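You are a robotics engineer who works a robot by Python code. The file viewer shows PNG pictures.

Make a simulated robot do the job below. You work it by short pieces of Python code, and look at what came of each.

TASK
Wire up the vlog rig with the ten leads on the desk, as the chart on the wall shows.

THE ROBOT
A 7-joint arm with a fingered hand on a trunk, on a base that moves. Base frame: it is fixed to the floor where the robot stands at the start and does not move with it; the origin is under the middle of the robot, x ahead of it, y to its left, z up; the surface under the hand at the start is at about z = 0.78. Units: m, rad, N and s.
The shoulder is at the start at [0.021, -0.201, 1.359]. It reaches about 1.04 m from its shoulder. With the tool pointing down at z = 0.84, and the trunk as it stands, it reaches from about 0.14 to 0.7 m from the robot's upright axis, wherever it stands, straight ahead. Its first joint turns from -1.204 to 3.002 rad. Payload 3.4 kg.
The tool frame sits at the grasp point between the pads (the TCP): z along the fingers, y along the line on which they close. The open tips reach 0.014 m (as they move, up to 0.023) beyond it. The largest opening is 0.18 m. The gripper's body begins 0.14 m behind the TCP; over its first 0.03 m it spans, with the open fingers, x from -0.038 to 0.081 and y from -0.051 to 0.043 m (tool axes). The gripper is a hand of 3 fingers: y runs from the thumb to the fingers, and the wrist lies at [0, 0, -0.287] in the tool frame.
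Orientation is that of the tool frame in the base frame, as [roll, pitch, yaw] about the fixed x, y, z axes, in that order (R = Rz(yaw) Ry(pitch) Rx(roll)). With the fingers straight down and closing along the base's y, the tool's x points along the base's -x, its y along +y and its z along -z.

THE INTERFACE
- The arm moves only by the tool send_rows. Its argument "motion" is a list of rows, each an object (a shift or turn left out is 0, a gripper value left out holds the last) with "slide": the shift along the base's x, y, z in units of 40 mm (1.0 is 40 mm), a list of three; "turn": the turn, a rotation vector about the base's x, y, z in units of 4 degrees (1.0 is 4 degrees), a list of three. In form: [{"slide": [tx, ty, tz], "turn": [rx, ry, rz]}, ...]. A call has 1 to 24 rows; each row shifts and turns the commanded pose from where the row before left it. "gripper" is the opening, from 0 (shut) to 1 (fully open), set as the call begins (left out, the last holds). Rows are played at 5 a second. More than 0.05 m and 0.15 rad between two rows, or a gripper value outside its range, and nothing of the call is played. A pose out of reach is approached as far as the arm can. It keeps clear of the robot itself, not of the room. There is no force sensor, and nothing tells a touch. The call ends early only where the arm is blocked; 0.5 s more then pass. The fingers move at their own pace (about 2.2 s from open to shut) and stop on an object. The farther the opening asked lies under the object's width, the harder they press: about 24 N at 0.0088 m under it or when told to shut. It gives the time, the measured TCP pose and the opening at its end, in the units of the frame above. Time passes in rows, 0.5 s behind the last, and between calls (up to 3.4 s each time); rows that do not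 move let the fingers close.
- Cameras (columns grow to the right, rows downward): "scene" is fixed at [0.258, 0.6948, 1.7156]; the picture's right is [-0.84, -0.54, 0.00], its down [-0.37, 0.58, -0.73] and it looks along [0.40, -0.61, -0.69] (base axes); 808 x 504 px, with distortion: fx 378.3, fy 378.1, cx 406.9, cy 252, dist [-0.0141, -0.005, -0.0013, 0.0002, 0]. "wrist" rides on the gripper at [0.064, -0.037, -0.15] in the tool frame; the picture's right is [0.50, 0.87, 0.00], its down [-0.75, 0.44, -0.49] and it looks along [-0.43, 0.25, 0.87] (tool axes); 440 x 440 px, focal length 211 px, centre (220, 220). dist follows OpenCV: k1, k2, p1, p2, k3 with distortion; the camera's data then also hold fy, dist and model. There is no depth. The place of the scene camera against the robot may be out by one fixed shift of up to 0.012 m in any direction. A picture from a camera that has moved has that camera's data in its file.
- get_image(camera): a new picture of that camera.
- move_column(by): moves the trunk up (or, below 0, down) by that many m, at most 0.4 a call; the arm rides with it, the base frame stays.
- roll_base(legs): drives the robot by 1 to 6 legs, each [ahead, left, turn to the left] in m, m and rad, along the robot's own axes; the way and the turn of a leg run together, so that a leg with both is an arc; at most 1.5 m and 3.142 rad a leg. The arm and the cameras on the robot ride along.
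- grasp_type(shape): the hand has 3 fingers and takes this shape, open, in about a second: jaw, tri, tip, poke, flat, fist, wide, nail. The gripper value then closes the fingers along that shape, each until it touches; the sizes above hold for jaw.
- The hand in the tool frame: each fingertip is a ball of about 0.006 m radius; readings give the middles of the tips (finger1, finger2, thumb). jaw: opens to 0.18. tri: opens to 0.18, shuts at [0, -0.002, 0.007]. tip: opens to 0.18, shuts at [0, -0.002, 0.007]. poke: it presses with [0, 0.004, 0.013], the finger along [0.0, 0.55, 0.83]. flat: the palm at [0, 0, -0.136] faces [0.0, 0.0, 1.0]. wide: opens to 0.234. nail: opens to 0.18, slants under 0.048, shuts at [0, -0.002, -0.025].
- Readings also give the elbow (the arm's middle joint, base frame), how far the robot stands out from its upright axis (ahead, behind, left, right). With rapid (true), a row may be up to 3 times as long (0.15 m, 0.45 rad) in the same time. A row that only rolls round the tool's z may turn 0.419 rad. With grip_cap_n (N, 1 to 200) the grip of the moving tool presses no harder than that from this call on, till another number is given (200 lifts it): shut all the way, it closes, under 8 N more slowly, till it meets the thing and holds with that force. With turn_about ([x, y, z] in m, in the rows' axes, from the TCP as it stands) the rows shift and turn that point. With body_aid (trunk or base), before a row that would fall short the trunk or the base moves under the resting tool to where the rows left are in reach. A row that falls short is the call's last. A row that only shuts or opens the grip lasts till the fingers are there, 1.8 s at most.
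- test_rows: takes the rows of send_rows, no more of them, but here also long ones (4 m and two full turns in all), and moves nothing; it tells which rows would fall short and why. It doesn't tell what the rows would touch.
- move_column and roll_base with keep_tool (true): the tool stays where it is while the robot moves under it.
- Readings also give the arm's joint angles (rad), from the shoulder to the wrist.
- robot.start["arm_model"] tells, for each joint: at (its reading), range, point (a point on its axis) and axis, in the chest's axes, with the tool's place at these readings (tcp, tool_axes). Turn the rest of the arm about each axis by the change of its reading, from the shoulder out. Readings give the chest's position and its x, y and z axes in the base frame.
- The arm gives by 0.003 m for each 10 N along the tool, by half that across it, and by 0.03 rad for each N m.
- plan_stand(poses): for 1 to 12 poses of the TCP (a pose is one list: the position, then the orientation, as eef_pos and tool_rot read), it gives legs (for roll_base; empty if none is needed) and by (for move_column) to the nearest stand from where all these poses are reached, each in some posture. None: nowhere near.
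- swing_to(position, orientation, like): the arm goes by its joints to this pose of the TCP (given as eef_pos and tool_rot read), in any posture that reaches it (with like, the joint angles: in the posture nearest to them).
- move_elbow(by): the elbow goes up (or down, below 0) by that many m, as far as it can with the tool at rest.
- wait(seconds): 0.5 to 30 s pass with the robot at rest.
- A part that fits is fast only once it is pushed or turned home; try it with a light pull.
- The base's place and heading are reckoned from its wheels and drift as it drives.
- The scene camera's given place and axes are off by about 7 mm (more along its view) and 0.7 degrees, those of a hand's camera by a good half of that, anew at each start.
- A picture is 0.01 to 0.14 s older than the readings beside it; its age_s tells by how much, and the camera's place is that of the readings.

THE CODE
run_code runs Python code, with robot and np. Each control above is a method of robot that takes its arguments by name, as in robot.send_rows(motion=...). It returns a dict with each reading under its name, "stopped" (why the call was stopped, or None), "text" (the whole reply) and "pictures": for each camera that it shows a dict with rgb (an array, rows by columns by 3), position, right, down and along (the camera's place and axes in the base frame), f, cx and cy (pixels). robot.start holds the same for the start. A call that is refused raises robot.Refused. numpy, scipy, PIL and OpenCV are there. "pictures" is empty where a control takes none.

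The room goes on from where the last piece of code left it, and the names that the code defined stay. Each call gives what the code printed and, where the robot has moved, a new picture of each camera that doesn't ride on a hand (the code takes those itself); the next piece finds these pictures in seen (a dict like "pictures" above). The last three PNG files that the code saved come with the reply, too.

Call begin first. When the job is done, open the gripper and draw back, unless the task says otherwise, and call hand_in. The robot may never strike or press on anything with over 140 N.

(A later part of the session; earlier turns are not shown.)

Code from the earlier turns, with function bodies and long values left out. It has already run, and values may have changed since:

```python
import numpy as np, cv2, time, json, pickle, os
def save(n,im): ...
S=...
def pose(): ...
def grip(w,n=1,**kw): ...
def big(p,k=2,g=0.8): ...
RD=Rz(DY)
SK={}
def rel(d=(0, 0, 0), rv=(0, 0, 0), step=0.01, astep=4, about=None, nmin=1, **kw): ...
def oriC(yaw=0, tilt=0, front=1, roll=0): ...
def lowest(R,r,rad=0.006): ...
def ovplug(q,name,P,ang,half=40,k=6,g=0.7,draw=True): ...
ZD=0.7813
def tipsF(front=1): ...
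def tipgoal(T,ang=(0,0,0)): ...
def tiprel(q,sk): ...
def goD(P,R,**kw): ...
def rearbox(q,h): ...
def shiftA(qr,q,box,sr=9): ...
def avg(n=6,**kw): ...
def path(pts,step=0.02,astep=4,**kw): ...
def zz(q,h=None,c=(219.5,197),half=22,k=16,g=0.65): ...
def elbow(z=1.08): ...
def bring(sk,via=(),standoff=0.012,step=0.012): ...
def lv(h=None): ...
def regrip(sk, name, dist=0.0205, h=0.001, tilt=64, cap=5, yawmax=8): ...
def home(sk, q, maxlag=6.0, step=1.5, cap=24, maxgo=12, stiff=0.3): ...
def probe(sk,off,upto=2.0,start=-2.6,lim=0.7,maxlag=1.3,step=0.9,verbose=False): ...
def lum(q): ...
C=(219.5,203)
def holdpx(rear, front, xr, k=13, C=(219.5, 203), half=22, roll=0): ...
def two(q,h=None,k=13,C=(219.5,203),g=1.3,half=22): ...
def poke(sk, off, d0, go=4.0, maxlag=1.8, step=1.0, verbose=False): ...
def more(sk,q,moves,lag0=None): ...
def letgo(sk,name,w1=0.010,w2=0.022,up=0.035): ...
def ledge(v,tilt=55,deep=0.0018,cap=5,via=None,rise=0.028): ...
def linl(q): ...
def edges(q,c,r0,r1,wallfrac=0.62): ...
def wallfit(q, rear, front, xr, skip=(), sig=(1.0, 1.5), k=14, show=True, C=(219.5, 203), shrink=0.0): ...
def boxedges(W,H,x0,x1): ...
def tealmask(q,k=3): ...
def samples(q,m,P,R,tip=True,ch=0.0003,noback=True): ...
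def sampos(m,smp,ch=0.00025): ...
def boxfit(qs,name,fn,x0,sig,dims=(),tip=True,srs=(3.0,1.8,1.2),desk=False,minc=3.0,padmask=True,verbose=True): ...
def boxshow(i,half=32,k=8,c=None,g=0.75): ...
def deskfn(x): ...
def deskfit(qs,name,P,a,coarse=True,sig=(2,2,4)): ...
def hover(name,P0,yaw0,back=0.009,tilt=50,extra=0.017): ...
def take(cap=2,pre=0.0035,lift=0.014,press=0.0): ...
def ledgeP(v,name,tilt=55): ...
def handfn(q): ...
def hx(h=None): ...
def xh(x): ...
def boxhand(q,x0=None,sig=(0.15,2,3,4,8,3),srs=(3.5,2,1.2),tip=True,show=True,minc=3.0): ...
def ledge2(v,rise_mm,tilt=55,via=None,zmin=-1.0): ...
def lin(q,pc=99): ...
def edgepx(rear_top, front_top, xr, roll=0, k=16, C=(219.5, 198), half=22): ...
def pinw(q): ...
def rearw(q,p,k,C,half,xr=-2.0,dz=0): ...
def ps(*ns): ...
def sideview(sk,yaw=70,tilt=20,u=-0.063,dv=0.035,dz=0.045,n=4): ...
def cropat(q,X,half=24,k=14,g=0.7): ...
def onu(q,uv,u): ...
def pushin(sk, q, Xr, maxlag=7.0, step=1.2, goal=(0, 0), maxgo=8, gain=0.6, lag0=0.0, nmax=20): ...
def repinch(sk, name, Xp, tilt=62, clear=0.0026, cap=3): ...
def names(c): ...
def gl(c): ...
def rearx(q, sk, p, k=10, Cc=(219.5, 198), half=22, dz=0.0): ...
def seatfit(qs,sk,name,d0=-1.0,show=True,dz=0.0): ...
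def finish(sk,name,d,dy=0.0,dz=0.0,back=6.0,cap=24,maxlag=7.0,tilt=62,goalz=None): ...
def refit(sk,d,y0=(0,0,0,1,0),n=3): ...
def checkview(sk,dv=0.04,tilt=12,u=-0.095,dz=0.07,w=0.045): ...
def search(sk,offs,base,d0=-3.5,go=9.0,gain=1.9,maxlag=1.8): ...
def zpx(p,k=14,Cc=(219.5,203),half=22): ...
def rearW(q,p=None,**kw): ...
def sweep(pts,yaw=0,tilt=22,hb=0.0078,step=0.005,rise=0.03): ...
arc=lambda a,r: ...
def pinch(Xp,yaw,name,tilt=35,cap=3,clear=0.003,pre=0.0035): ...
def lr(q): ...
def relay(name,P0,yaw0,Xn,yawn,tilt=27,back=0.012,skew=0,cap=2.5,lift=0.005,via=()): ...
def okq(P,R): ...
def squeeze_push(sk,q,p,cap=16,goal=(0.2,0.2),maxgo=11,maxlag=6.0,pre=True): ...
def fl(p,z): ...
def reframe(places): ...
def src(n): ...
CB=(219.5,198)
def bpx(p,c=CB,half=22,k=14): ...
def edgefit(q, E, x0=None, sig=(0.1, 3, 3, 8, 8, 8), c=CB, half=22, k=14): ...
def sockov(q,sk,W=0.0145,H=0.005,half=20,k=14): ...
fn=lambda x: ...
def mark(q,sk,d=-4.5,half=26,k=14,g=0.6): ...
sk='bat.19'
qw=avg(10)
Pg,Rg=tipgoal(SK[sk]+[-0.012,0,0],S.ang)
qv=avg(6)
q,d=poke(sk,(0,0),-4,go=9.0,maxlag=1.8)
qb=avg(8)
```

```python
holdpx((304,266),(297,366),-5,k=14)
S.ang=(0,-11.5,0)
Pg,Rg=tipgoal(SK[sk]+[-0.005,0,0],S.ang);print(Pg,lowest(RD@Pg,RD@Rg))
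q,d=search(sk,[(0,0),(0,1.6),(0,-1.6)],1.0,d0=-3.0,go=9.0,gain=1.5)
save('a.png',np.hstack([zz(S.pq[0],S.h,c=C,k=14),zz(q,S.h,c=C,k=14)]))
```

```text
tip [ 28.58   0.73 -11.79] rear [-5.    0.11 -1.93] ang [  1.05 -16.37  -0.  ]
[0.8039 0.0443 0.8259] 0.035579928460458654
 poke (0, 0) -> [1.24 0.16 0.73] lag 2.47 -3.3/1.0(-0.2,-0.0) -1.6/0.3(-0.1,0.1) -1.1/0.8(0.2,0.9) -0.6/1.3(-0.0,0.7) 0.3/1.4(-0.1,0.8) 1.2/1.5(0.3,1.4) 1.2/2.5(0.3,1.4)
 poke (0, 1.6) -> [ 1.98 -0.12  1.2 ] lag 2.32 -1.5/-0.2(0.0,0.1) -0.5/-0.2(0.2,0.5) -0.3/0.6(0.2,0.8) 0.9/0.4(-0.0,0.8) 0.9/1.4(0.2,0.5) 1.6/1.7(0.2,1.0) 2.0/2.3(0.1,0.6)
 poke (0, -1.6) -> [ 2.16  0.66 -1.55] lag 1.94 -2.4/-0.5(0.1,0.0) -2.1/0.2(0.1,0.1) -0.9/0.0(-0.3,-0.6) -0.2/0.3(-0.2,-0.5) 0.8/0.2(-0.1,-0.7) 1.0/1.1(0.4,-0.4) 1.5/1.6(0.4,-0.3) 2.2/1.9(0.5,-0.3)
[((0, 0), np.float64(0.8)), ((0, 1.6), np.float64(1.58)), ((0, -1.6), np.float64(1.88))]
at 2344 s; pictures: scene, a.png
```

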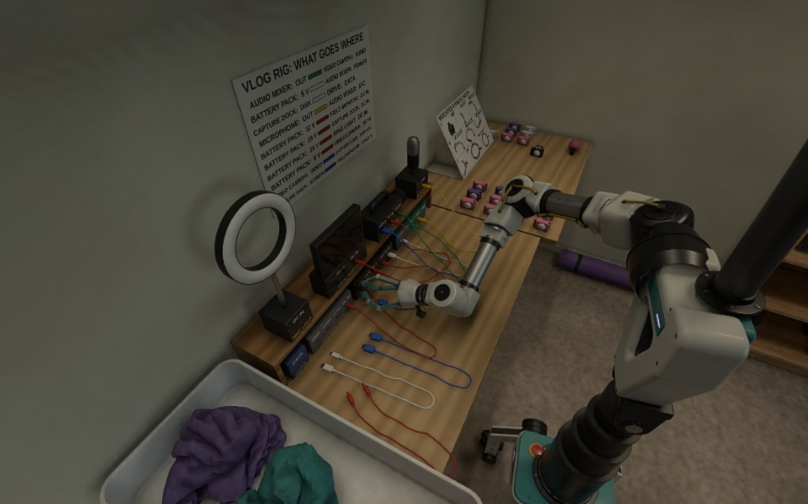

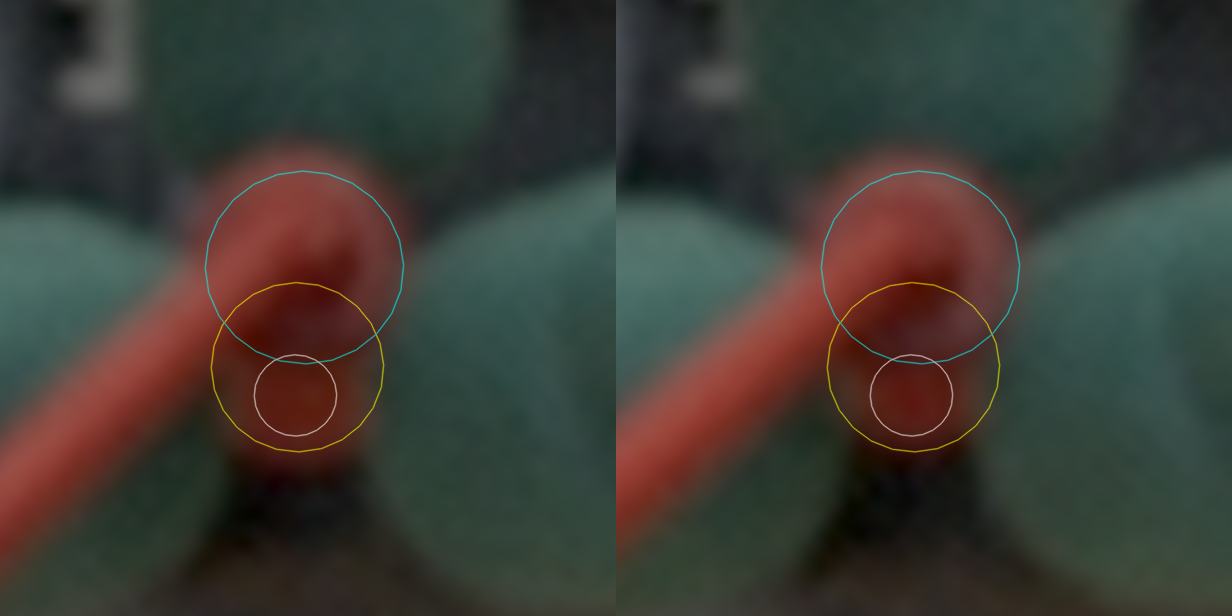

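```python
uv=zpx((300,260));Xr=onu(q,uv,rearW(q)[0]-0.001);print((Xr-SK[sk])*1000)
ref=q;box=(int(uv[0])-8,int(uv[1])-4,int(uv[0])+9,int(uv[1])+9);ims=[zz(q,S.h,c=C,k=9)]
for k in range(4):
    rel([0.0001,0,-0.0016],(0,0.6,0));q=avg(3);s=shiftA(ref,q,box,6);X=onu(q,uv+s[:2],rearW(q)[0]-0.001)
    print(((X-SK[sk])*1000).round(2),s.round(2),tipsF(),lowest(*pose()[:2]).round(4));ims.append(zz(q,S.h,c=C,k=9))
save('a.png',np.hstack(ims[::2]+[ims[3]]))
```

```text
[-33.1249   0.7277   5.7886]
[-32.96   0.62   4.65] [-0.24 -0.78  0.98] [[-3.8, -10.0, 8.0], [9.1, 0.7, 6.0], [-5.3, 8.6, 6.9]] 0.0348
[-32.5   -0.31   1.38] [-0.83 -2.46  0.9 ] [[-3.8, -10.0, 8.0], [9.1, 0.7, 6.0], [-5.3, 8.6, 6.9]] 0.0339
[-32.18   0.28  -0.3 ] [-0.91 -3.08  0.88] [[-3.8, -10.0, 8.0], [9.3, 0.9, 4.6], [-5.3, 8.6, 6.9]] 0.0342
[-32.21  -0.37  -0.86] [-1.2  -3.32  0.87] [[-3.8, -10.0, 8.0], [9.3, 0.9, 4.6], [-5.3, 8.6, 6.9]] 0.0345
at 2346 s; pictures: scene, a.png
```

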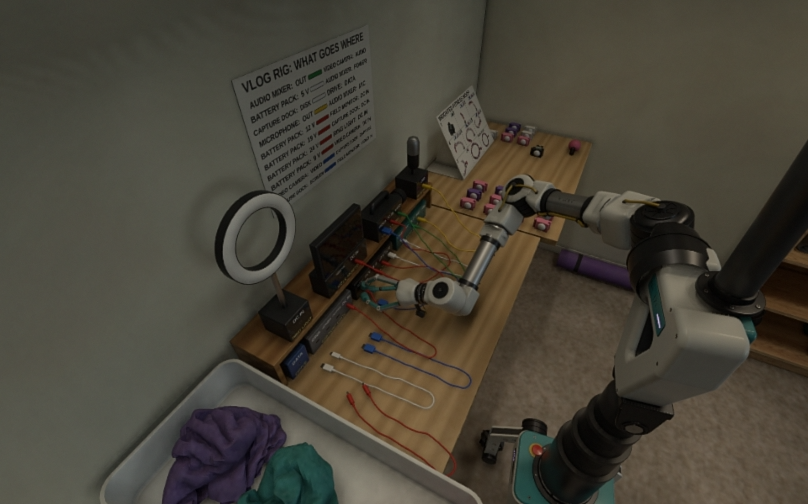

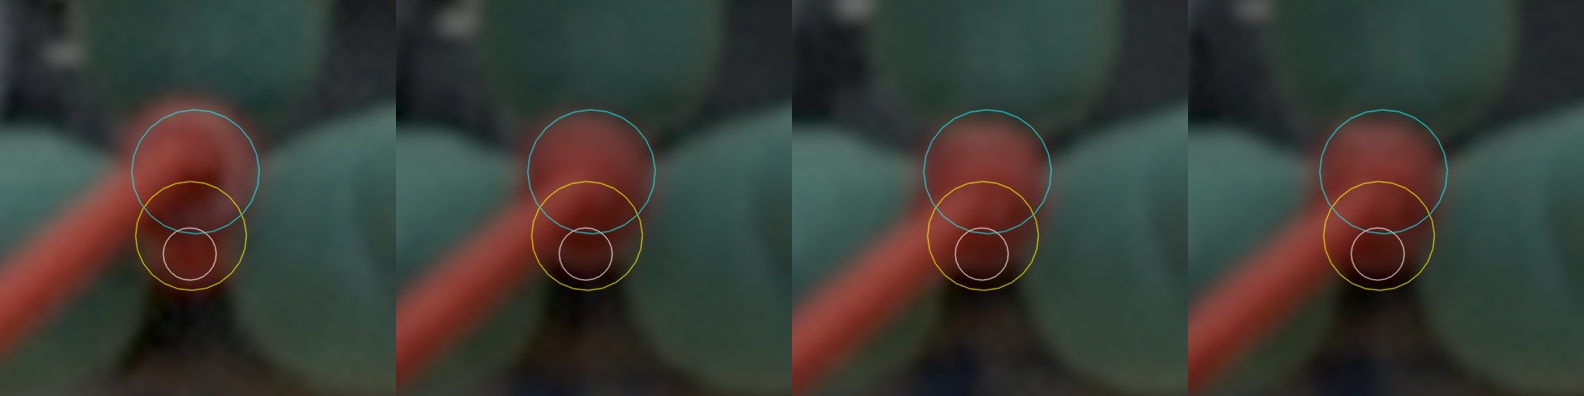

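```python
holdpx((305,302),(298,292),-6,k=14);print(tiprel(q,sk))
S.lag=1.2
q=squeeze_push(sk,q,(305,302),cap=16,goal=(0.1,0.1),maxgo=10,maxlag=5.8)
```

```text
tip [28.98  0.57 -4.78] rear [-6.    0.09 -3.87] ang [ 0.79 -1.49  0.  ]
(array([2.8816, 0.475 , 0.3254]), array([0.3281, 1.5237, 0.0395]))
  [[-2.7, -9.7, 6.4], [8.5, 0.2, 4.7], [-5.1, 7.9, 6.2]] 0.0095 [0.8  0.46 0.98]
  rear [-31.52   1.08   0.38]
   rear [-31.46   1.17   0.43] lag 2.03 adv 0.07 [0.04 0.04 1.  ] 0.0096 15
   rear [-30.74   0.58   0.18] lag 2.52 adv 0.71 [ 0.01 -0.09  1.  ] 0.0097 14
   rear [-30.69   0.54   0.2 ] lag 3.66 adv 0.06 [ 0.03 -0.1   1.  ] 0.0097 14
   rear [-30.     0.56   0.26] lag 4.17 adv 0.69 [-0.02 -0.16  0.99] 0.01 14
   rear [-29.51   0.49   0.35] lag 4.89 adv 0.49 [-0.24 -0.2   0.99] 0.0101 14
   rear [-26.64   0.19   0.49] lag 3.22 adv 2.87 [-0.31 -0.07  0.99] 0.01 16
   SNAP
   rear [-26.31   0.22   0.52] lag 4.08 adv 0.33 [-0.28 -0.08  0.99] 0.01 16
[[-2.7, -9.7, 6.4], [8.5, 0.2, 4.7], [-5.1, 7.9, 6.2]]
  c [-14.6  -0.4   1.6] [-0.5  2.8  0.1] [[-2.7, -9.7, 6.4], [8.5, 0.2, 4.7], [-5.1, 7.9, 6.2]] 0.01 16
at 2350 s; pictures: scene, a.png
```

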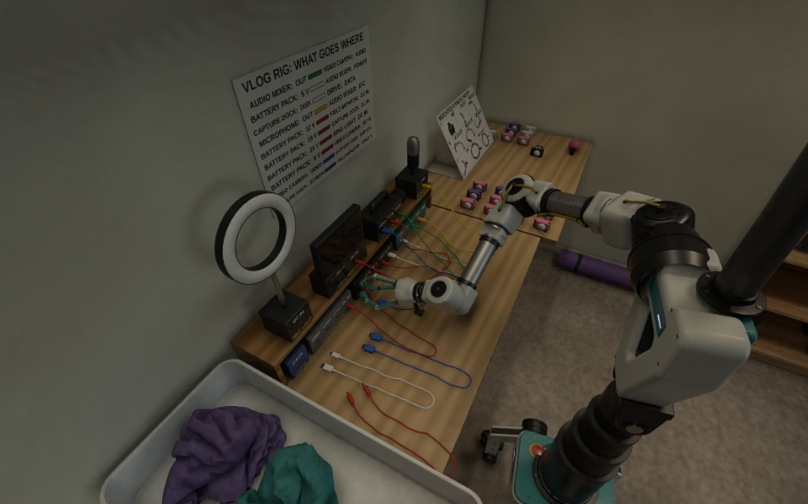

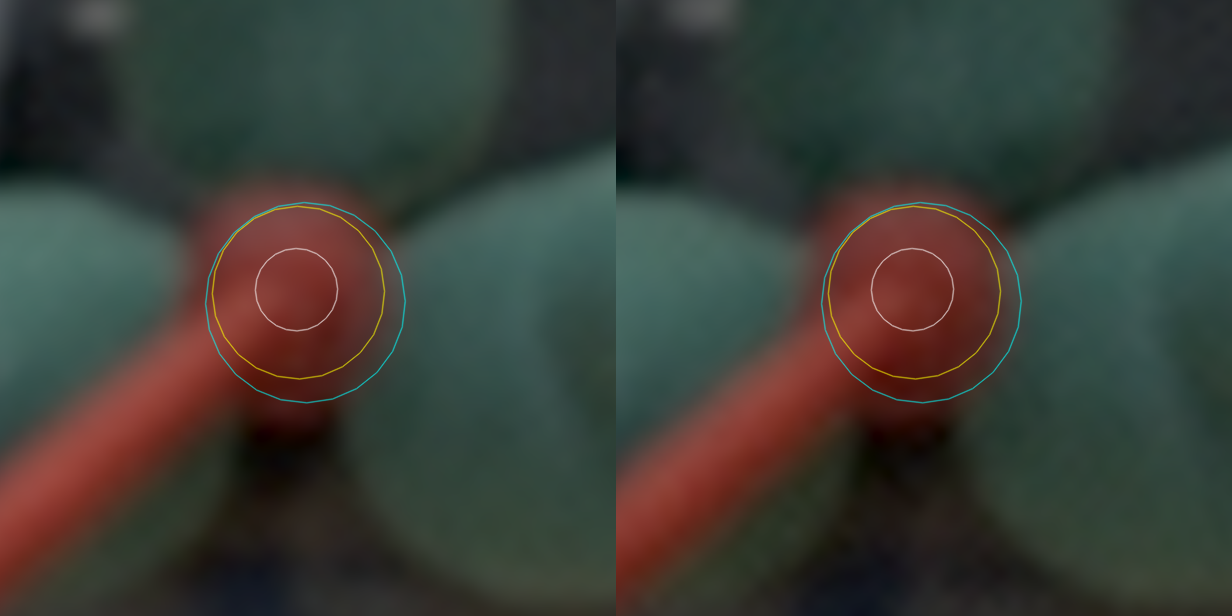

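```python
q=pushin(sk,q,S.Xr,maxlag=5.6,goal=(0.2,0.3),lag0=S.lag,maxgo=3,nmax=2)
letgo(sk,'red',w1=0.007,w2=0.014)
rel([-0.015,0.03,0.01])
qk=checkview(sk,dv=0.045)
P=SK[sk].copy()
save('a.png',np.hstack([ovplug(qk,'red',P,np.zeros(3),30,12)[::-1,::-1],cv2.resize(np.ascontiguousarray(big(qk,2)[::-1,::-1]),(720,720))]))
```

```text
rear [-25.59   0.07   0.64] lag 4.56 adv 0.72 [-0.08  0.1   1.  ] 0.0101 15
   rear [-25.44  -0.1    0.53] lag 5.61 adv 0.15 [-0.19 -0.02  1.  ] 0.0099 15
at 2362 s; pictures: scene, a.png
```

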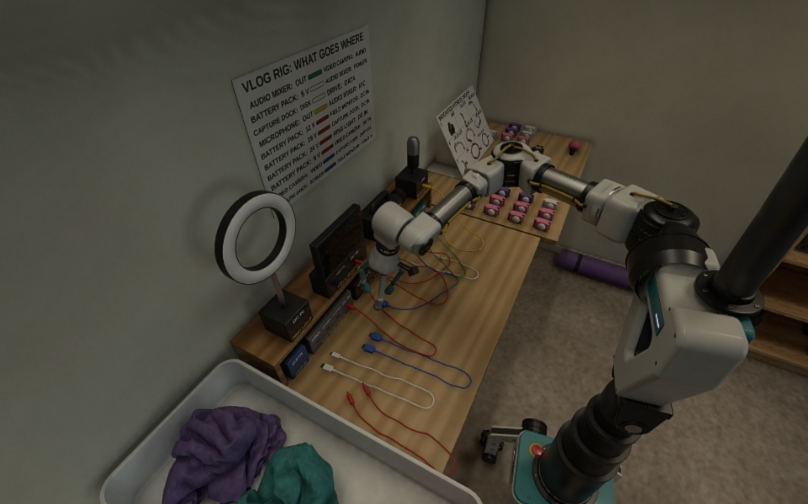

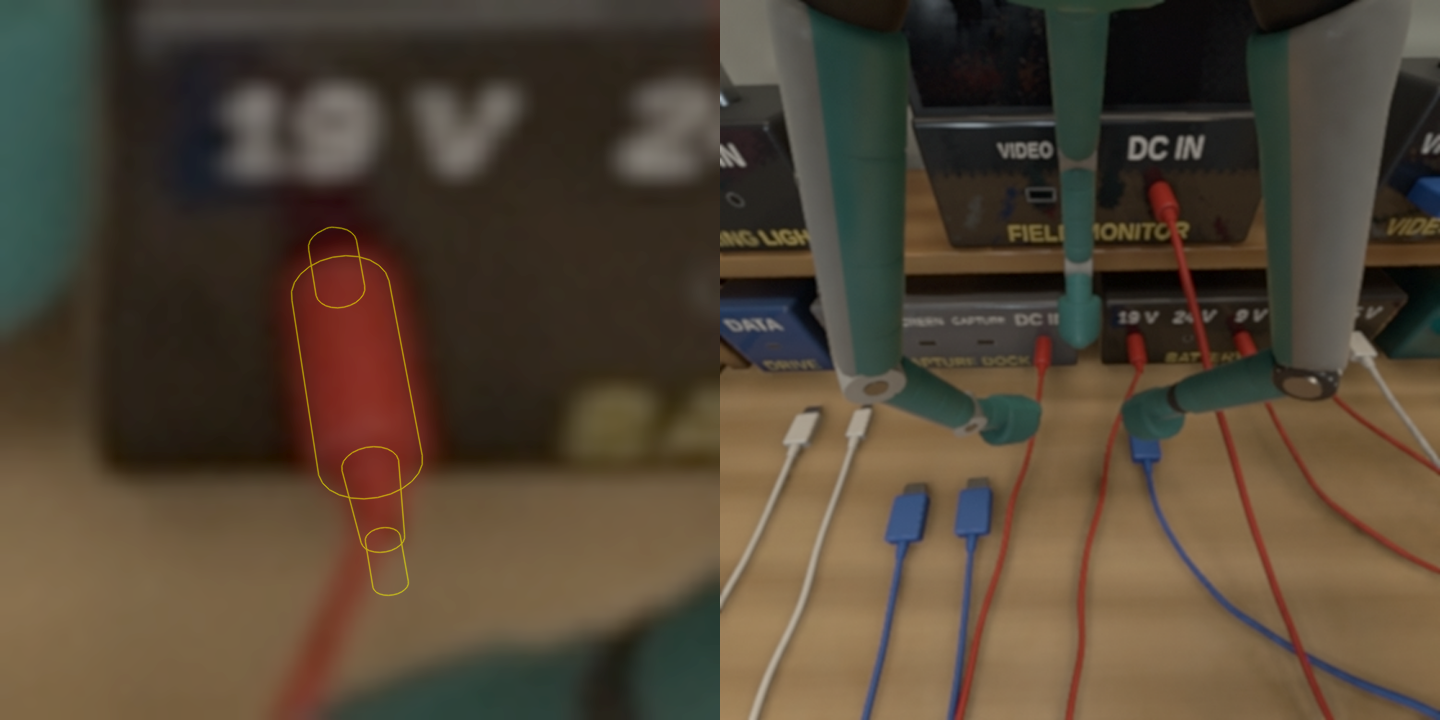

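```python
S.name='blue'
P,a=deskfit([qk],'blue',np.array([0.775,0.038,ZD+0.0057]),np.array([5,0,0.]));print(P,a)
rel([-0.02,0,0.0])
q1,q2=hover('blue',P[:2],a[0],back=0.006,tilt=48,extra=0.014)
```

```text
[0.7726 0.0434 0.787 ] [-1.2363  0.      0.    ]
 plug [772.6  43.8 787. ] [0.1 0.  0. ]
at 2366 s; pictures: scene, a.png
```

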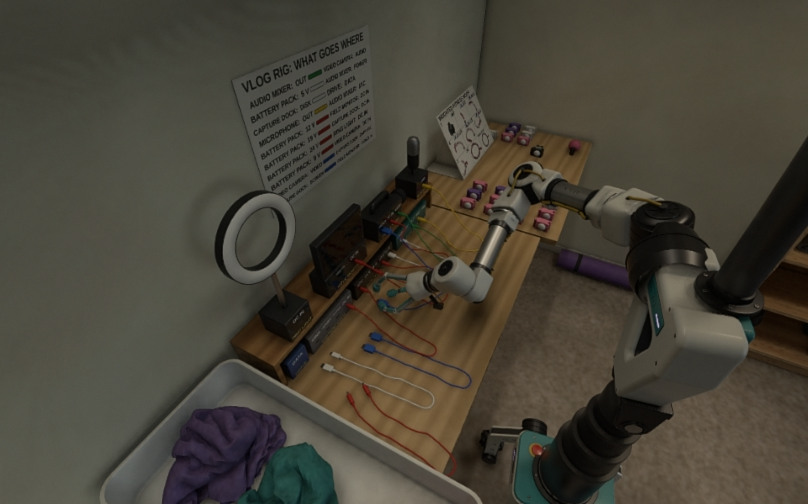

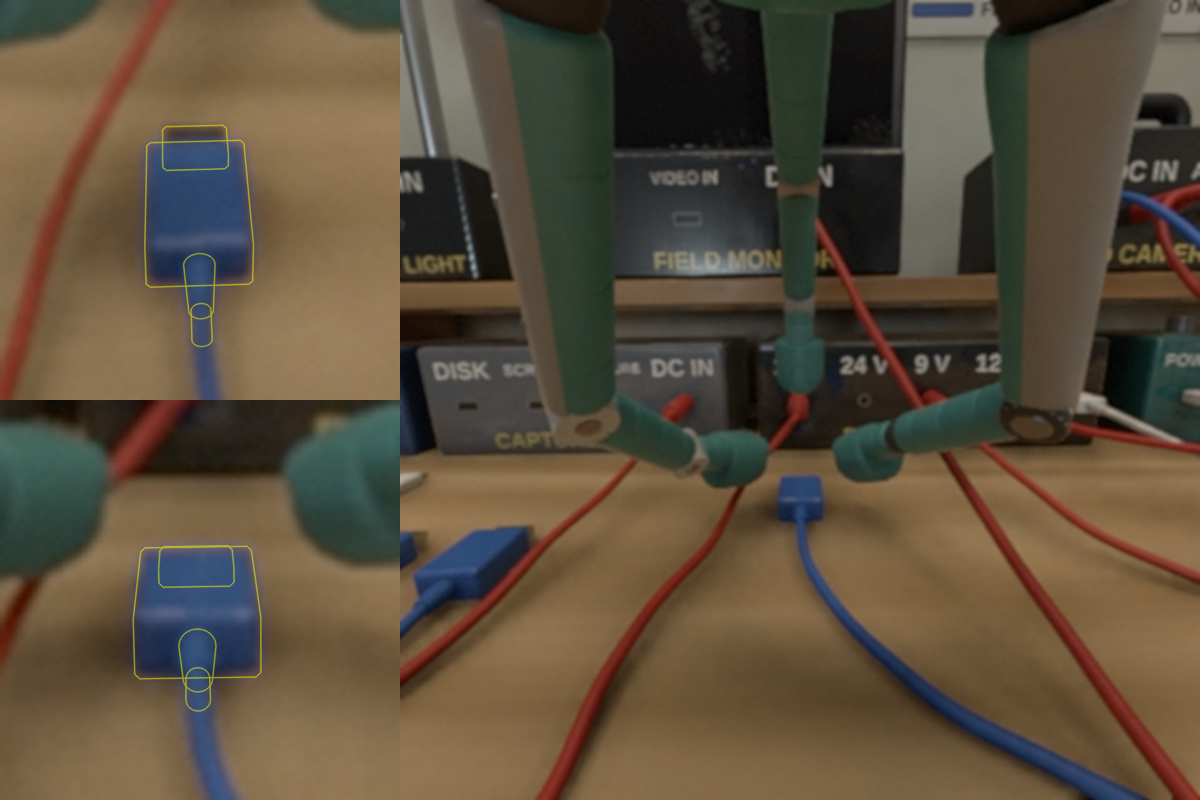

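```python
qd=take(cap=3,pre=0.004,cap2=8,lift=0.008)
rel([-0.025,0,0.015],step=0.008)
q=avg(4);print(tipsF(),S.r['width'])
save('a.png',np.hstack([zz(q,S.h,c=CB,k=14,half=22),cv2.resize(np.ascontiguousarray(big(q,2)[::-1,::-1]),(616,616))]))
```

```text
shut [ 0.4  0.8 -0.9] 0.0244 [[-6.7, -15.9, 6.3], [11.7, 0.6, 6.2], [-8.5, 14.6, 5.9]]
 firm [ 0.3  0.8 -1. ] 0.0192 [[-5.9, -15.8, 7.1], [9.6, 0.5, 5.9], [-8.1, 14.1, 7.2]]
 lifted [0.1 1.1 6. ] 0.019 [[-6.4, -15.8, 6.9], [9.6, 0.5, 5.9], [-9.0, 14.6, 6.6]]
 on desk tip [ 29.75  -1.12 -12.2 ] rear [ -5.12   0.21 -12.31] ang [-2.18  0.18 -0.02] [2.2 0.1 0. ]
 shift [-0.17 -0.25  0.97]
[[-5.5, -15.5, 7.7], [9.6, 0.5, 5.9], [-9.0, 14.6, 6.6]] 0.019
at 2375 s; pictures: scene, b.png, a.png
```

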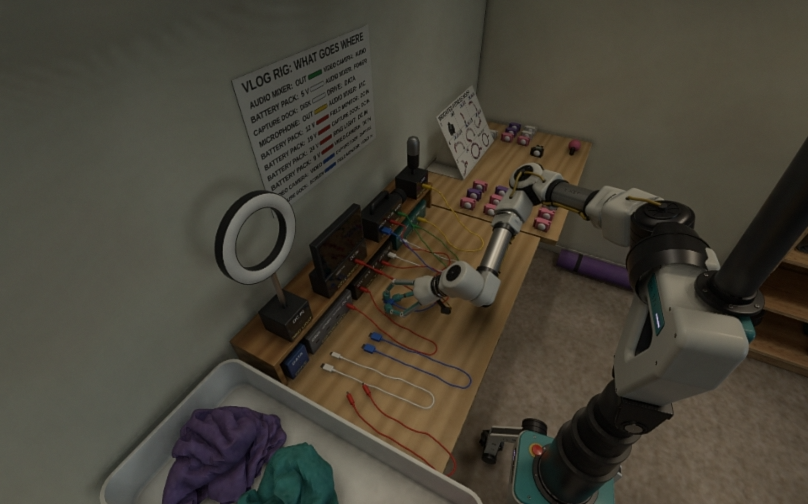

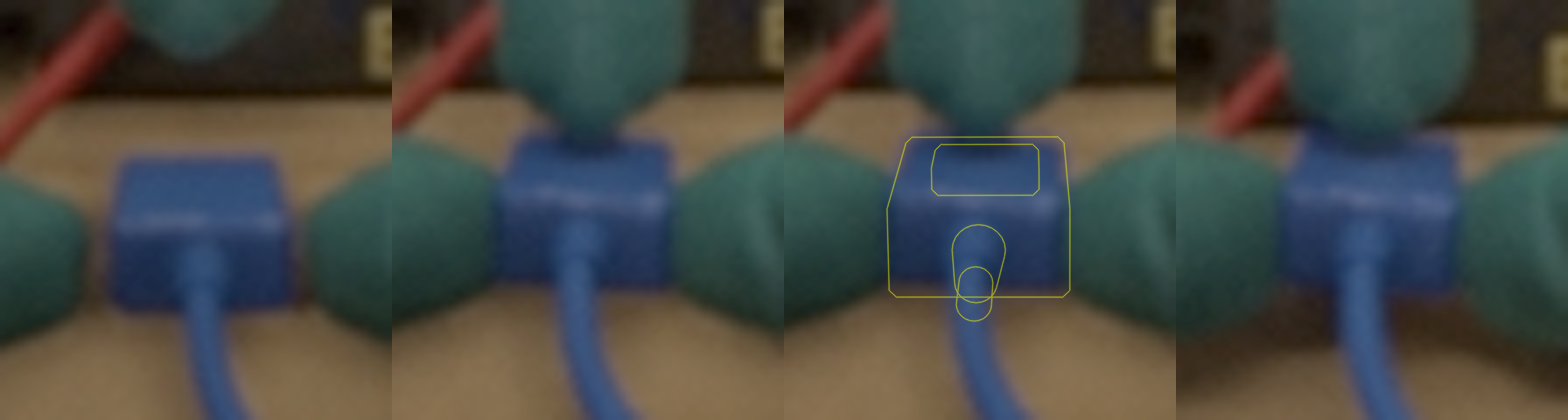

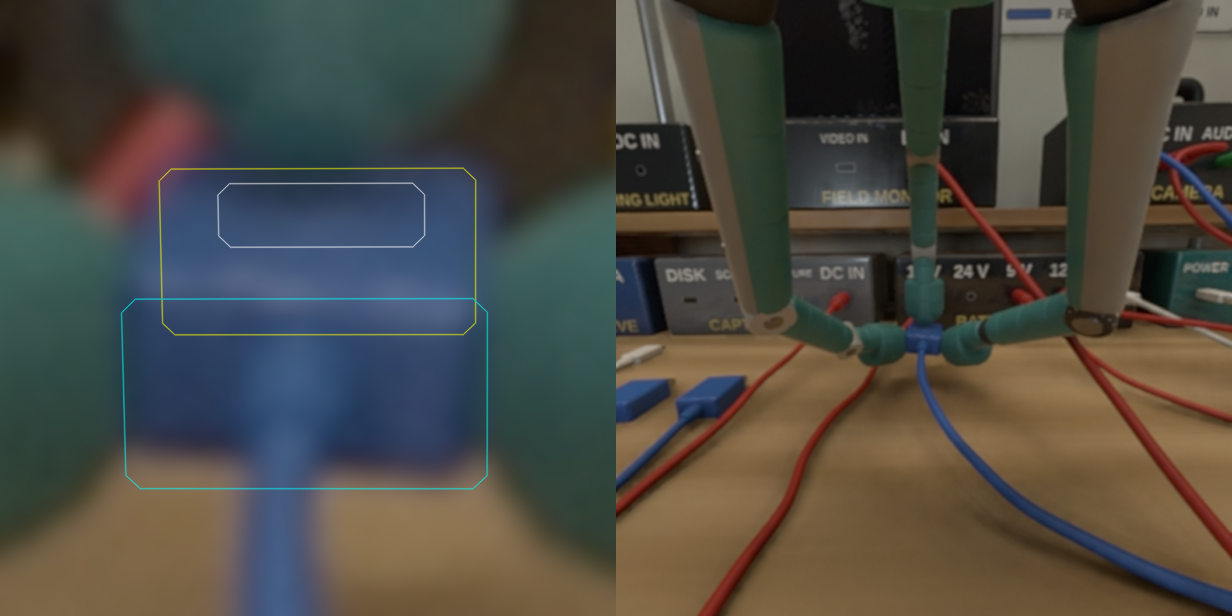

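```python
sk='dock.CAPTURE';S.ang=(0,0,0)
x0=hx();x0[0]-=2.0;x0[2]+=1.8;S.h=xh(x0);R=oriC(0,48,1)
path([(np.array([0.735,0.09,0.84]),R),(np.array([0.755,0.15,0.845]),R),(np.array([0.785,0.195,0.845]),R),(np.array([0.775,0.18,0.835]),R),(np.array([0.775,0.19,0.842]),R)],step=0.014)
qw=avg(8);print(tipsF(),S.r['width'])
save('a.png',np.hstack([zz(qw,None,c=CB,k=14,half=22,g=0.6),cv2.resize(np.ascontiguousarray(big(qw,2)[::-1,::-1]),(616,616))]))
```

```text
[[-5.2, -15.4, 6.4], [9.6, 0.5, 5.9], [-9.0, 14.6, 6.6]] 0.019
at 2379 s; pictures: scene, a.png
```

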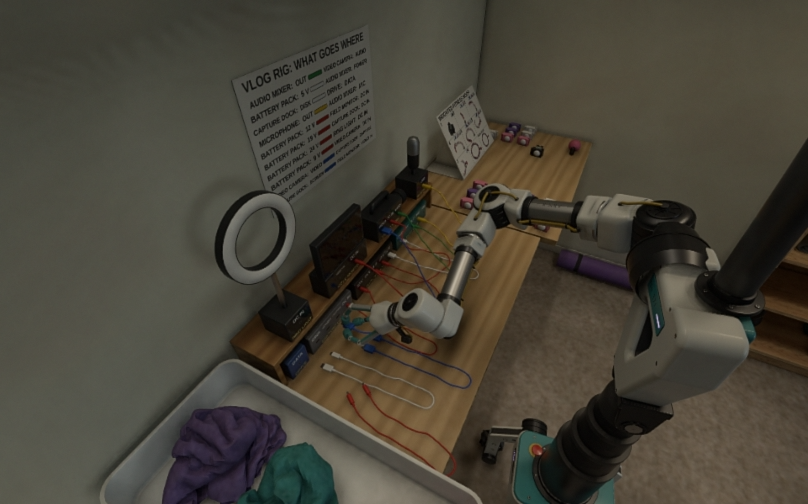

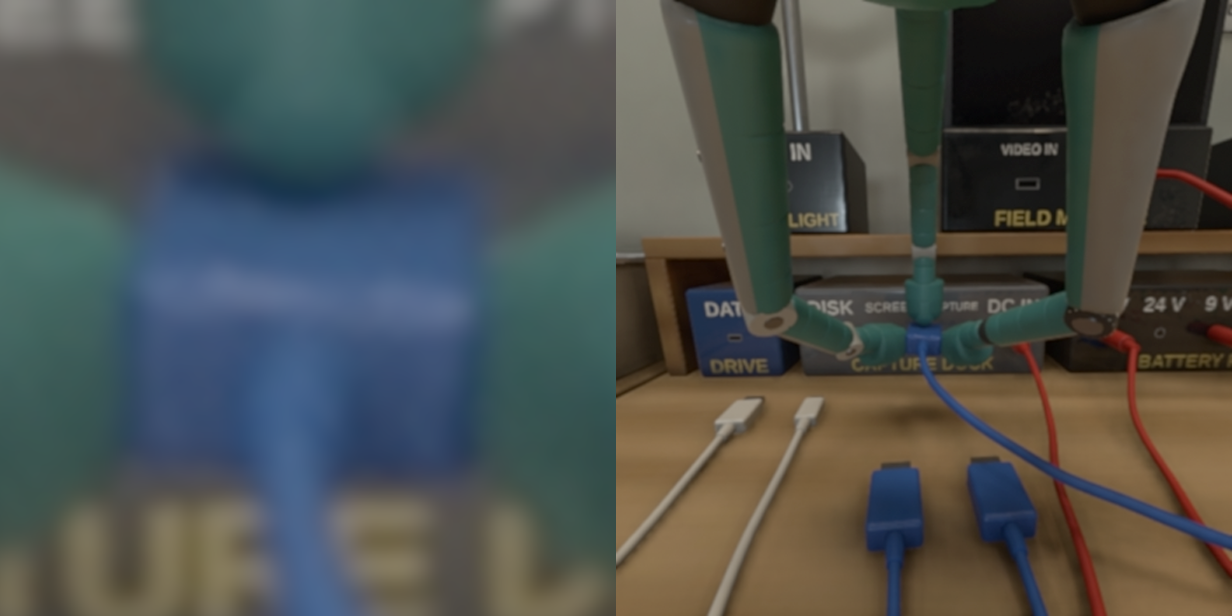

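```python
im=edgefit(qw,dict(rt=[(150,288),(450,304)],rb=[(155,469),(440,482)],lt=[(160,185),(139,250)],gt=[(483,200),(485,240)],ft=[(190,150),(450,167)],rl=[(124,400)],rr=[(481,400)]))
qv=bring(sk,[],standoff=0.010)
print(shiftA(qw,qv,rearbox(qw,S.h),7).round(2))
S.lag=0
q,d=poke(sk,(0,0),-4,go=7.5,maxlag=1.5)
save('a.png',np.hstack([im,zz(q,S.h,c=CB,k=14,half=22)]))
```

```text
tip [ 27.75  -1.59 -10.56] rear [ -7.1    0.32 -11.16] ang [-3.13  0.99  3.  ] infl -0.31 sd [0.1 0.3 0.2 0.8 0.5 0.8 0.1] res [ 0.   0.   0.1 -0.2 -0.  -0.   0.   0.  -0.1  0.1  0.   0. ]
  at [array([-10.58,  -1.64,   1.39]), array([0.05, 0.14, 0.18])] [[-5.2, -15.4, 6.4], [9.6, 0.5, 5.9], [-9.0, 14.6, 6.6]] 0.019
[ 0.   -0.07  0.99]
 poke (0, 0) -> [ 1.21 -0.26 -0.41] lag 1.52 -2.9/-0.3(0.0,-0.2) -2.1/-0.1(0.0,-0.2) -1.2/-0.1(-0.0,-0.4) -0.9/0.6(1.0,-0.2) 0.1/0.6(0.8,-0.3) 0.5/1.3(0.3,-0.7) 1.2/1.5(-0.3,-1.4)
at 2385 s; pictures: scene, a.png
```

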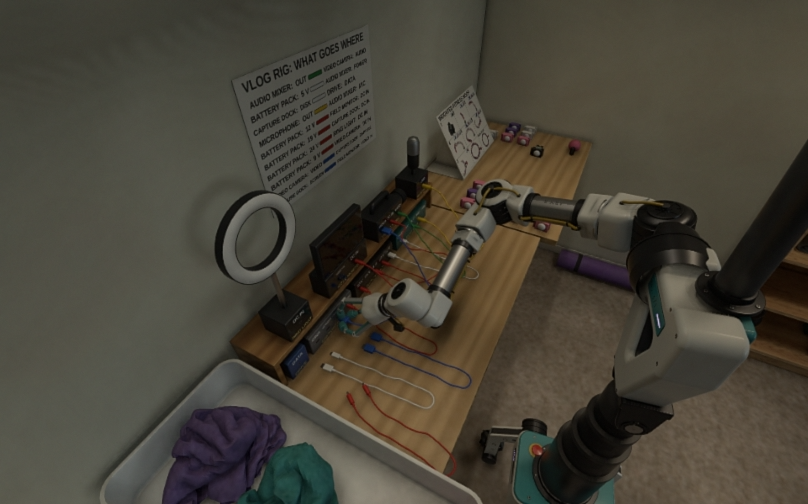

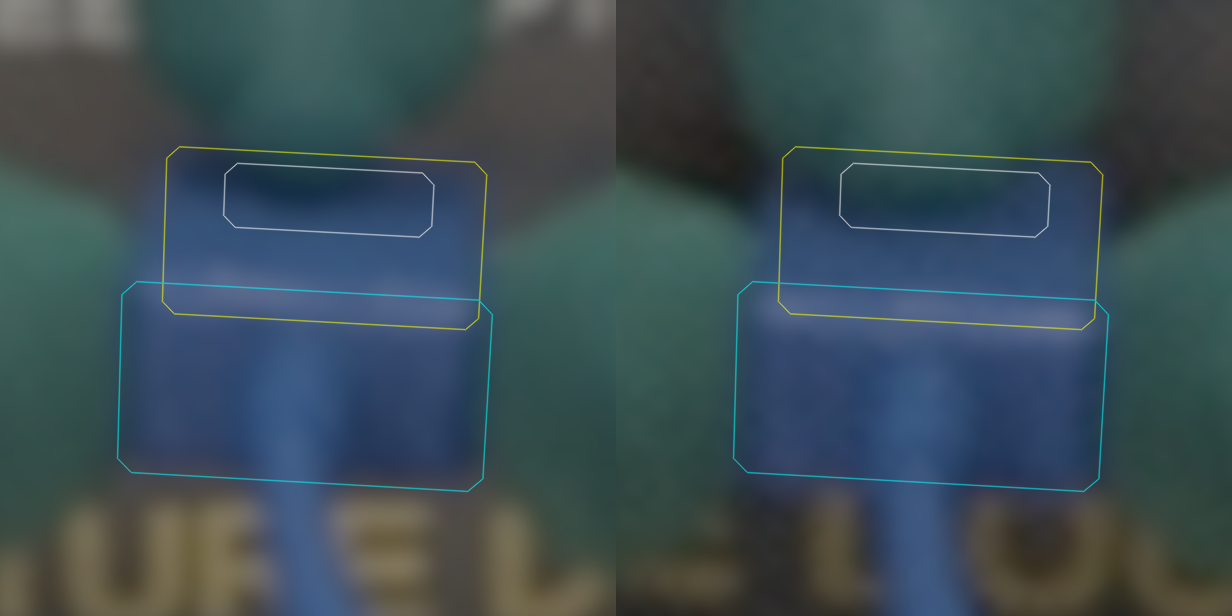

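```python
rel([-0.0013,0,0]);qa=avg(4)
rel([0,0,0.0025]);qb=avg(4)
rel([0,0,-0.0045]);qc=avg(4)
box=rearbox(qa,S.h)
for x in (qa,qb,qc): print(tiprel(x,sk)[0].round(2),shiftA(qa,x,box,5).round(2))
save('a.png',np.hstack([mark(x,sk,-6,half=22,k=12) for x in (qa,qb,qc)]))
```

```text
[ 1.01 -0.51  0.19] [-0.03 -0.04  1.  ]
[ 1.56 -0.64  2.3 ] [0.54 0.66 0.92]
[ 1.19 -0.31 -0.26] [ 0.82 -0.05  0.98]
at 2388 s; pictures: scene, a.png
```

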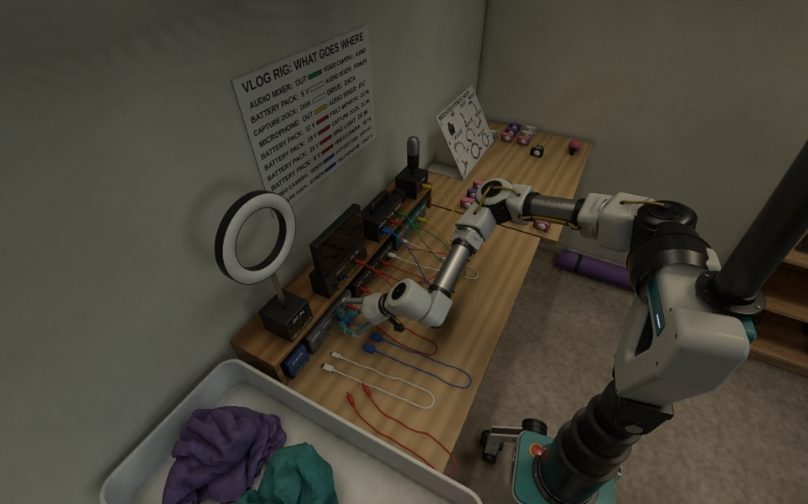

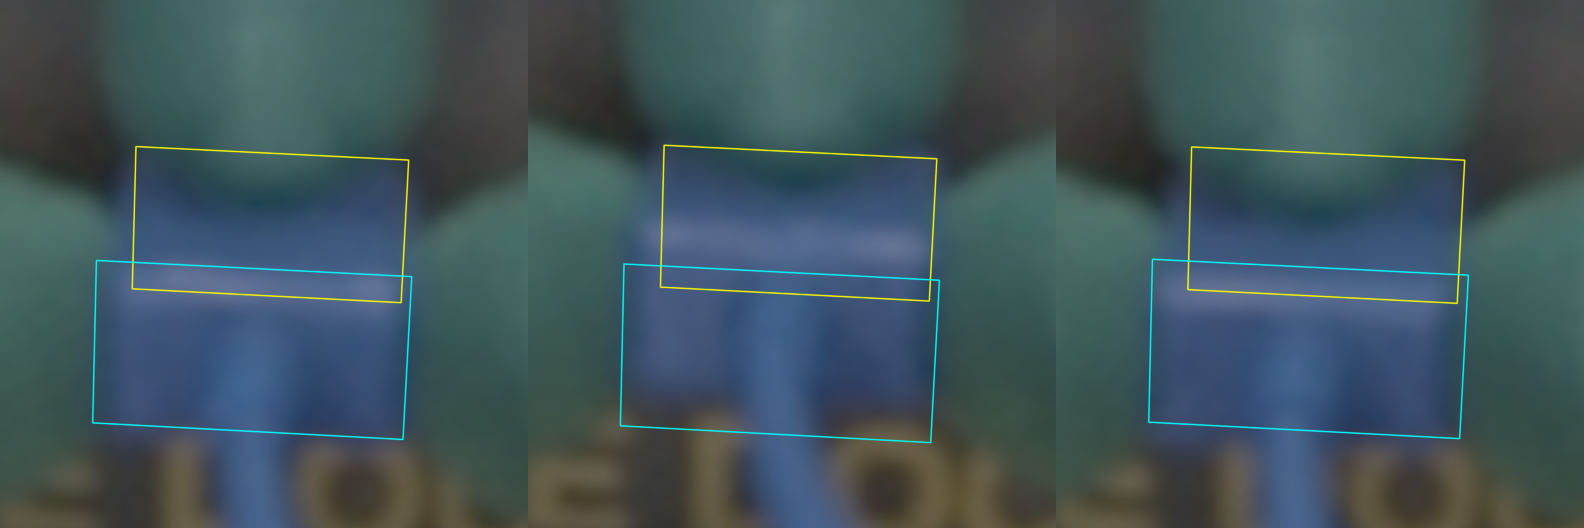

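```python
rel([0,0,0.001])
grip(0.009,n=3,grip_cap_n=22);q2=avg(5);print(tipsF(),S.r['width'],shiftA(qc,q2,box,5).round(2))
save('a.png',np.hstack([mark(q2,sk,-6,half=22,k=14),zz(q2,S.h,c=CB,k=14,half=22)]))
print(tiprel(q2,sk))
```

```text
[[-3.4, -14.5, 7.3], [-1.2, -0.7, -0.3], [-6.9, 12.2, 6.4]] 0.0184 [ 0.84 -3.24  0.88]
(array([2.0627, 0.2293, 0.5279]), array([0.0501, 0.2187, 0.2403]))
at 2390 s; pictures: scene, a.png
```

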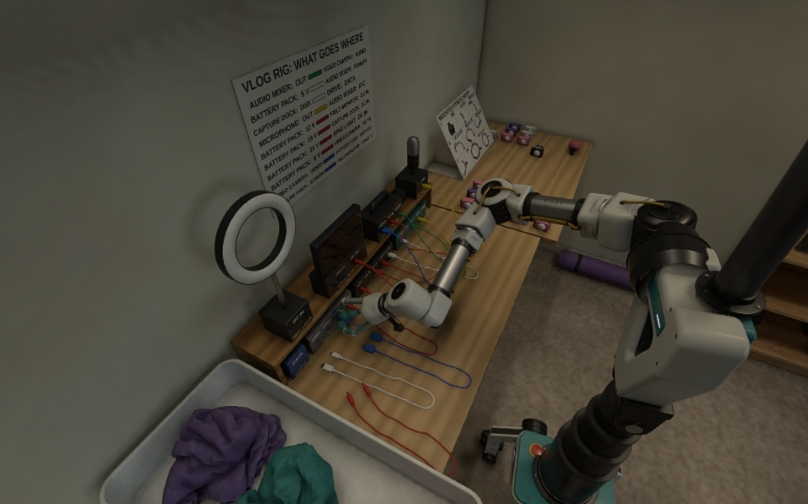

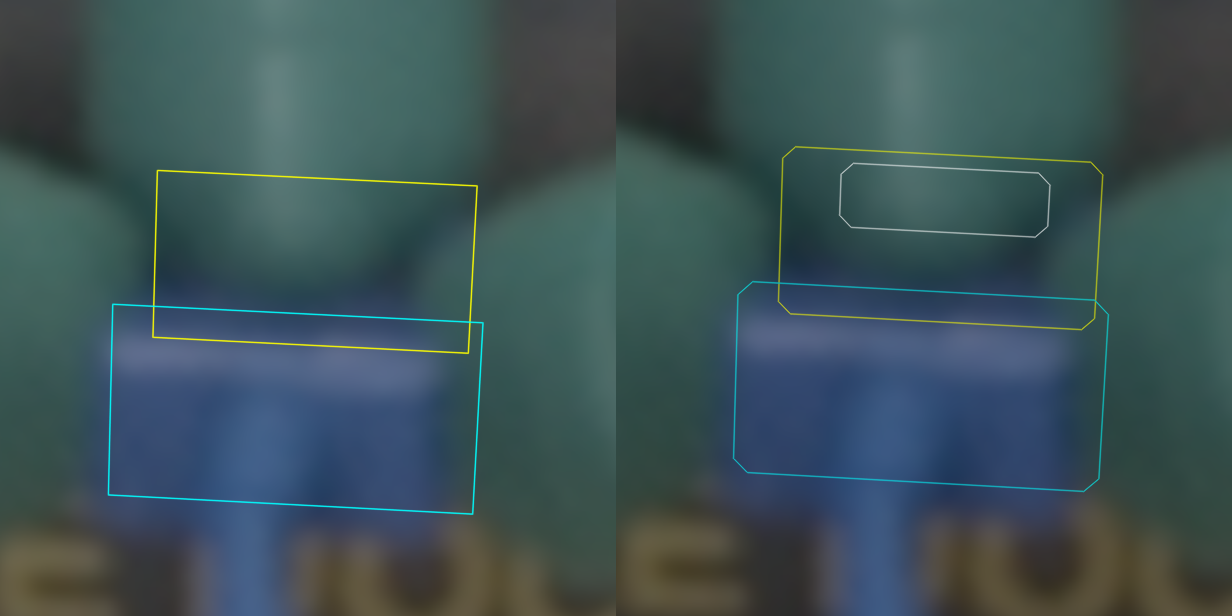

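```python
q=avg(8);print(tipsF(),S.r['width'])
save('a.png',np.hstack([zz(q,None,c=CB,k=9,half=36,g=0.6),zz(qc,None,c=CB,k=9,half=36,g=0.6)]))
```

```text
[[-3.4, -14.5, 7.3], [-1.2, -0.7, -0.3], [-6.9, 12.2, 6.4]] 0.0184
at 2390 s; pictures: a.png
```

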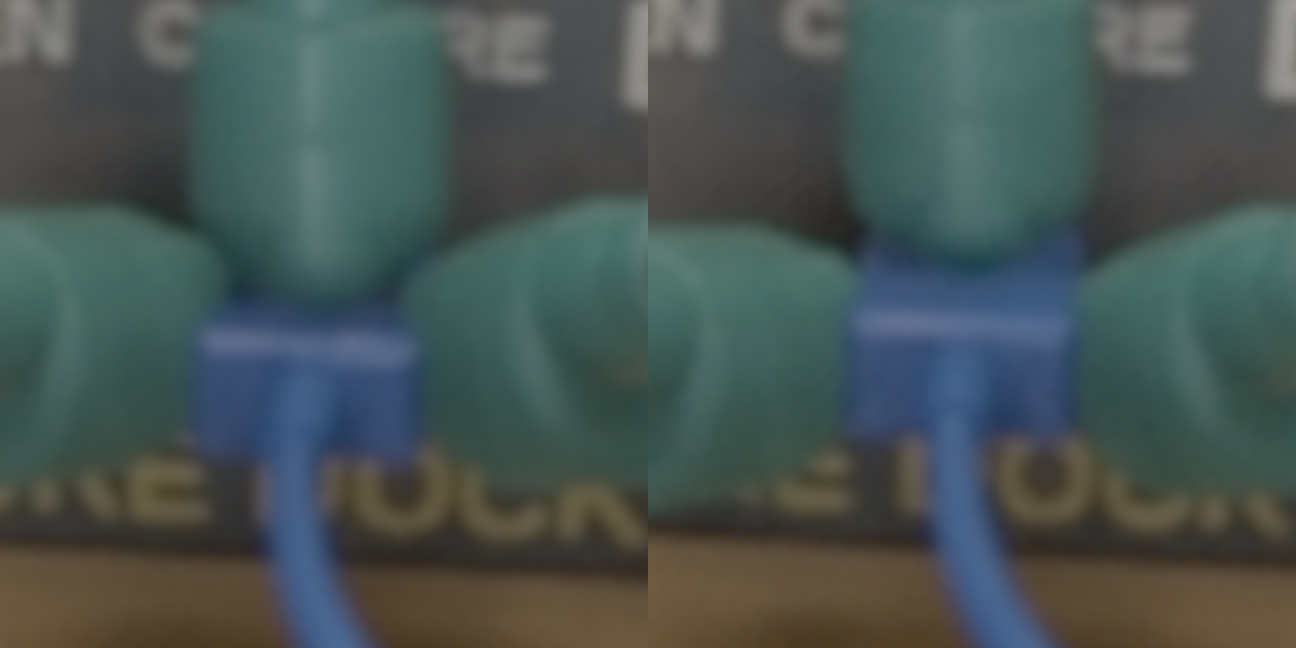

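```python
grip(0.0165,n=3,grip_cap_n=4);qa=avg(5);print(tipsF(),S.r['width'],tiprel(qa,sk)[0])
save('a.png',np.hstack([mark(qa,sk,-6,half=26,k=12),zz(qa,None,c=CB,k=12,half=26,g=0.6)]))
```

```text
[[-4.8, -15.8, 7.3], [7.8, -0.1, 5.3], [-7.6, 13.8, 6.2]] 0.0195 [ 2.4163 -0.2103 -0.6082]
at 2391 s; pictures: scene, a.png
```

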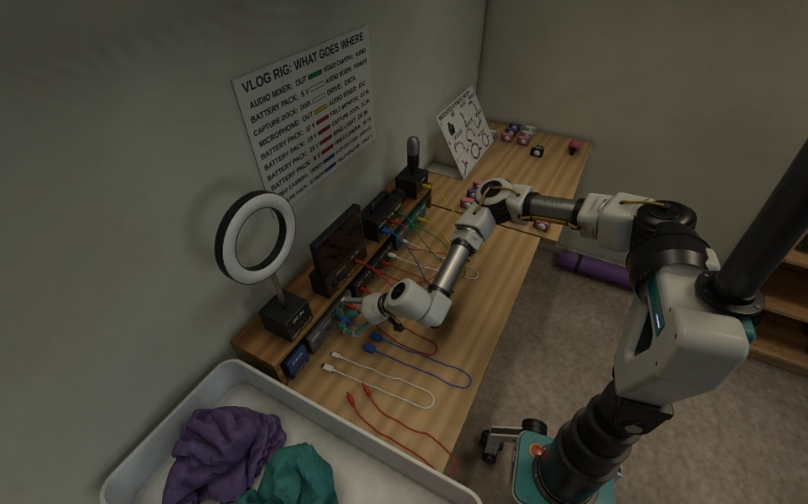

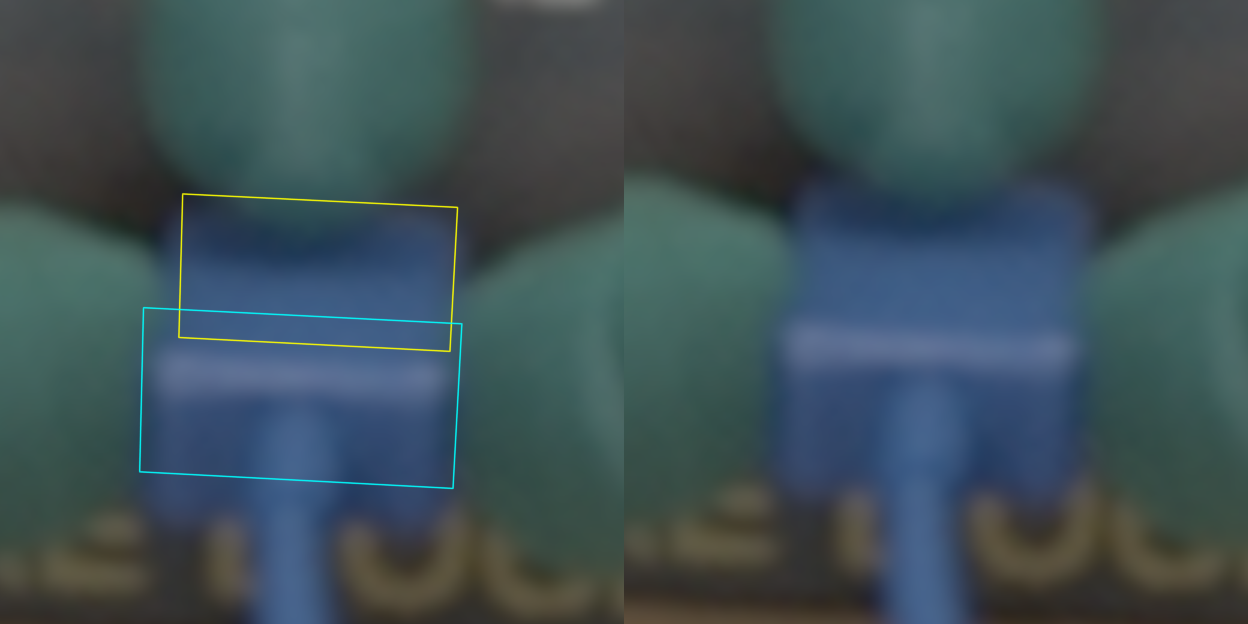

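```python
uv=bpx((928-624,425),half=26,k=12);Xr=onu(qa,uv,SK[sk][0]-0.0326);print((Xr-SK[sk])*1000)
box=(int(uv[0])-12,int(uv[1])-9,int(uv[0])+13,int(uv[1])+4)
grip(0.0165,n=1,grip_cap_n=12)
for k in range(3):
    e=Xr-SK[sk]
    if abs(e[2])<0.0005: break
    rel([0,-e[1]*0.6,-e[2]*0.8]);q2=avg(3);s=shiftA(qa,q2,box,6);Xr=onu(q2,uv+s[:2],SK[sk][0]-0.0326);print(((Xr-SK[sk])*1000).round(2),s.round(2),tipsF(),S.r['width'])
q=pushin(sk,q2,Xr,maxlag=3.0,step=1.0,goal=(0,-0.3),lag0=0.0,maxgo=3.5,nmax=5)
save('a.png',np.hstack([mark(q2,sk,-6,half=26,k=12),mark(q,sk,-5,half=26,k=12)]))
```

```text
[-32.6     -0.133   -3.7977]
[-32.6   -1.08  -1.58] [-1.   -0.35  0.93] [[-6.3, -15.4, 7.2], [7.8, -0.1, 5.3], [-8.6, 14.8, 7.5]] 0.0187
[-32.6   -0.2   -0.52] [-0.72 -0.8   0.93] [[-5.3, -14.5, 6.0], [7.8, -0.1, 5.3], [-8.6, 14.8, 7.5]] 0.0188
[-32.6   -0.05  -0.36] [-0.71 -0.96  0.93] [[-5.3, -14.5, 6.0], [7.8, -0.1, 5.3], [-8.6, 14.8, 7.5]] 0.0188
   rear [-32.02   0.09  -0.71] lag 0.42 adv 0.58 [ 0.14 -0.02  0.99] 0.0184 15
   rear [-31.96   1.    -0.43] lag 1.36 adv 0.06 [ 0.66 -0.    0.97] 0.0185 15
   rear [-31.75   0.97  -0.46] lag 2.15 adv 0.21 [ 0.55 -0.02  0.97] 0.0185 15
   rear [-31.11   0.75  -0.62] lag 2.51 adv 0.64 [ 0.54 -0.01  0.97] 0.0186 16
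   rear [-30.48  -0.23  -0.14] lag 2.88 adv 0.63 [-0.11 -0.2   0.98] 0.0185 17
at 2397 s; pictures: scene, a.png
```

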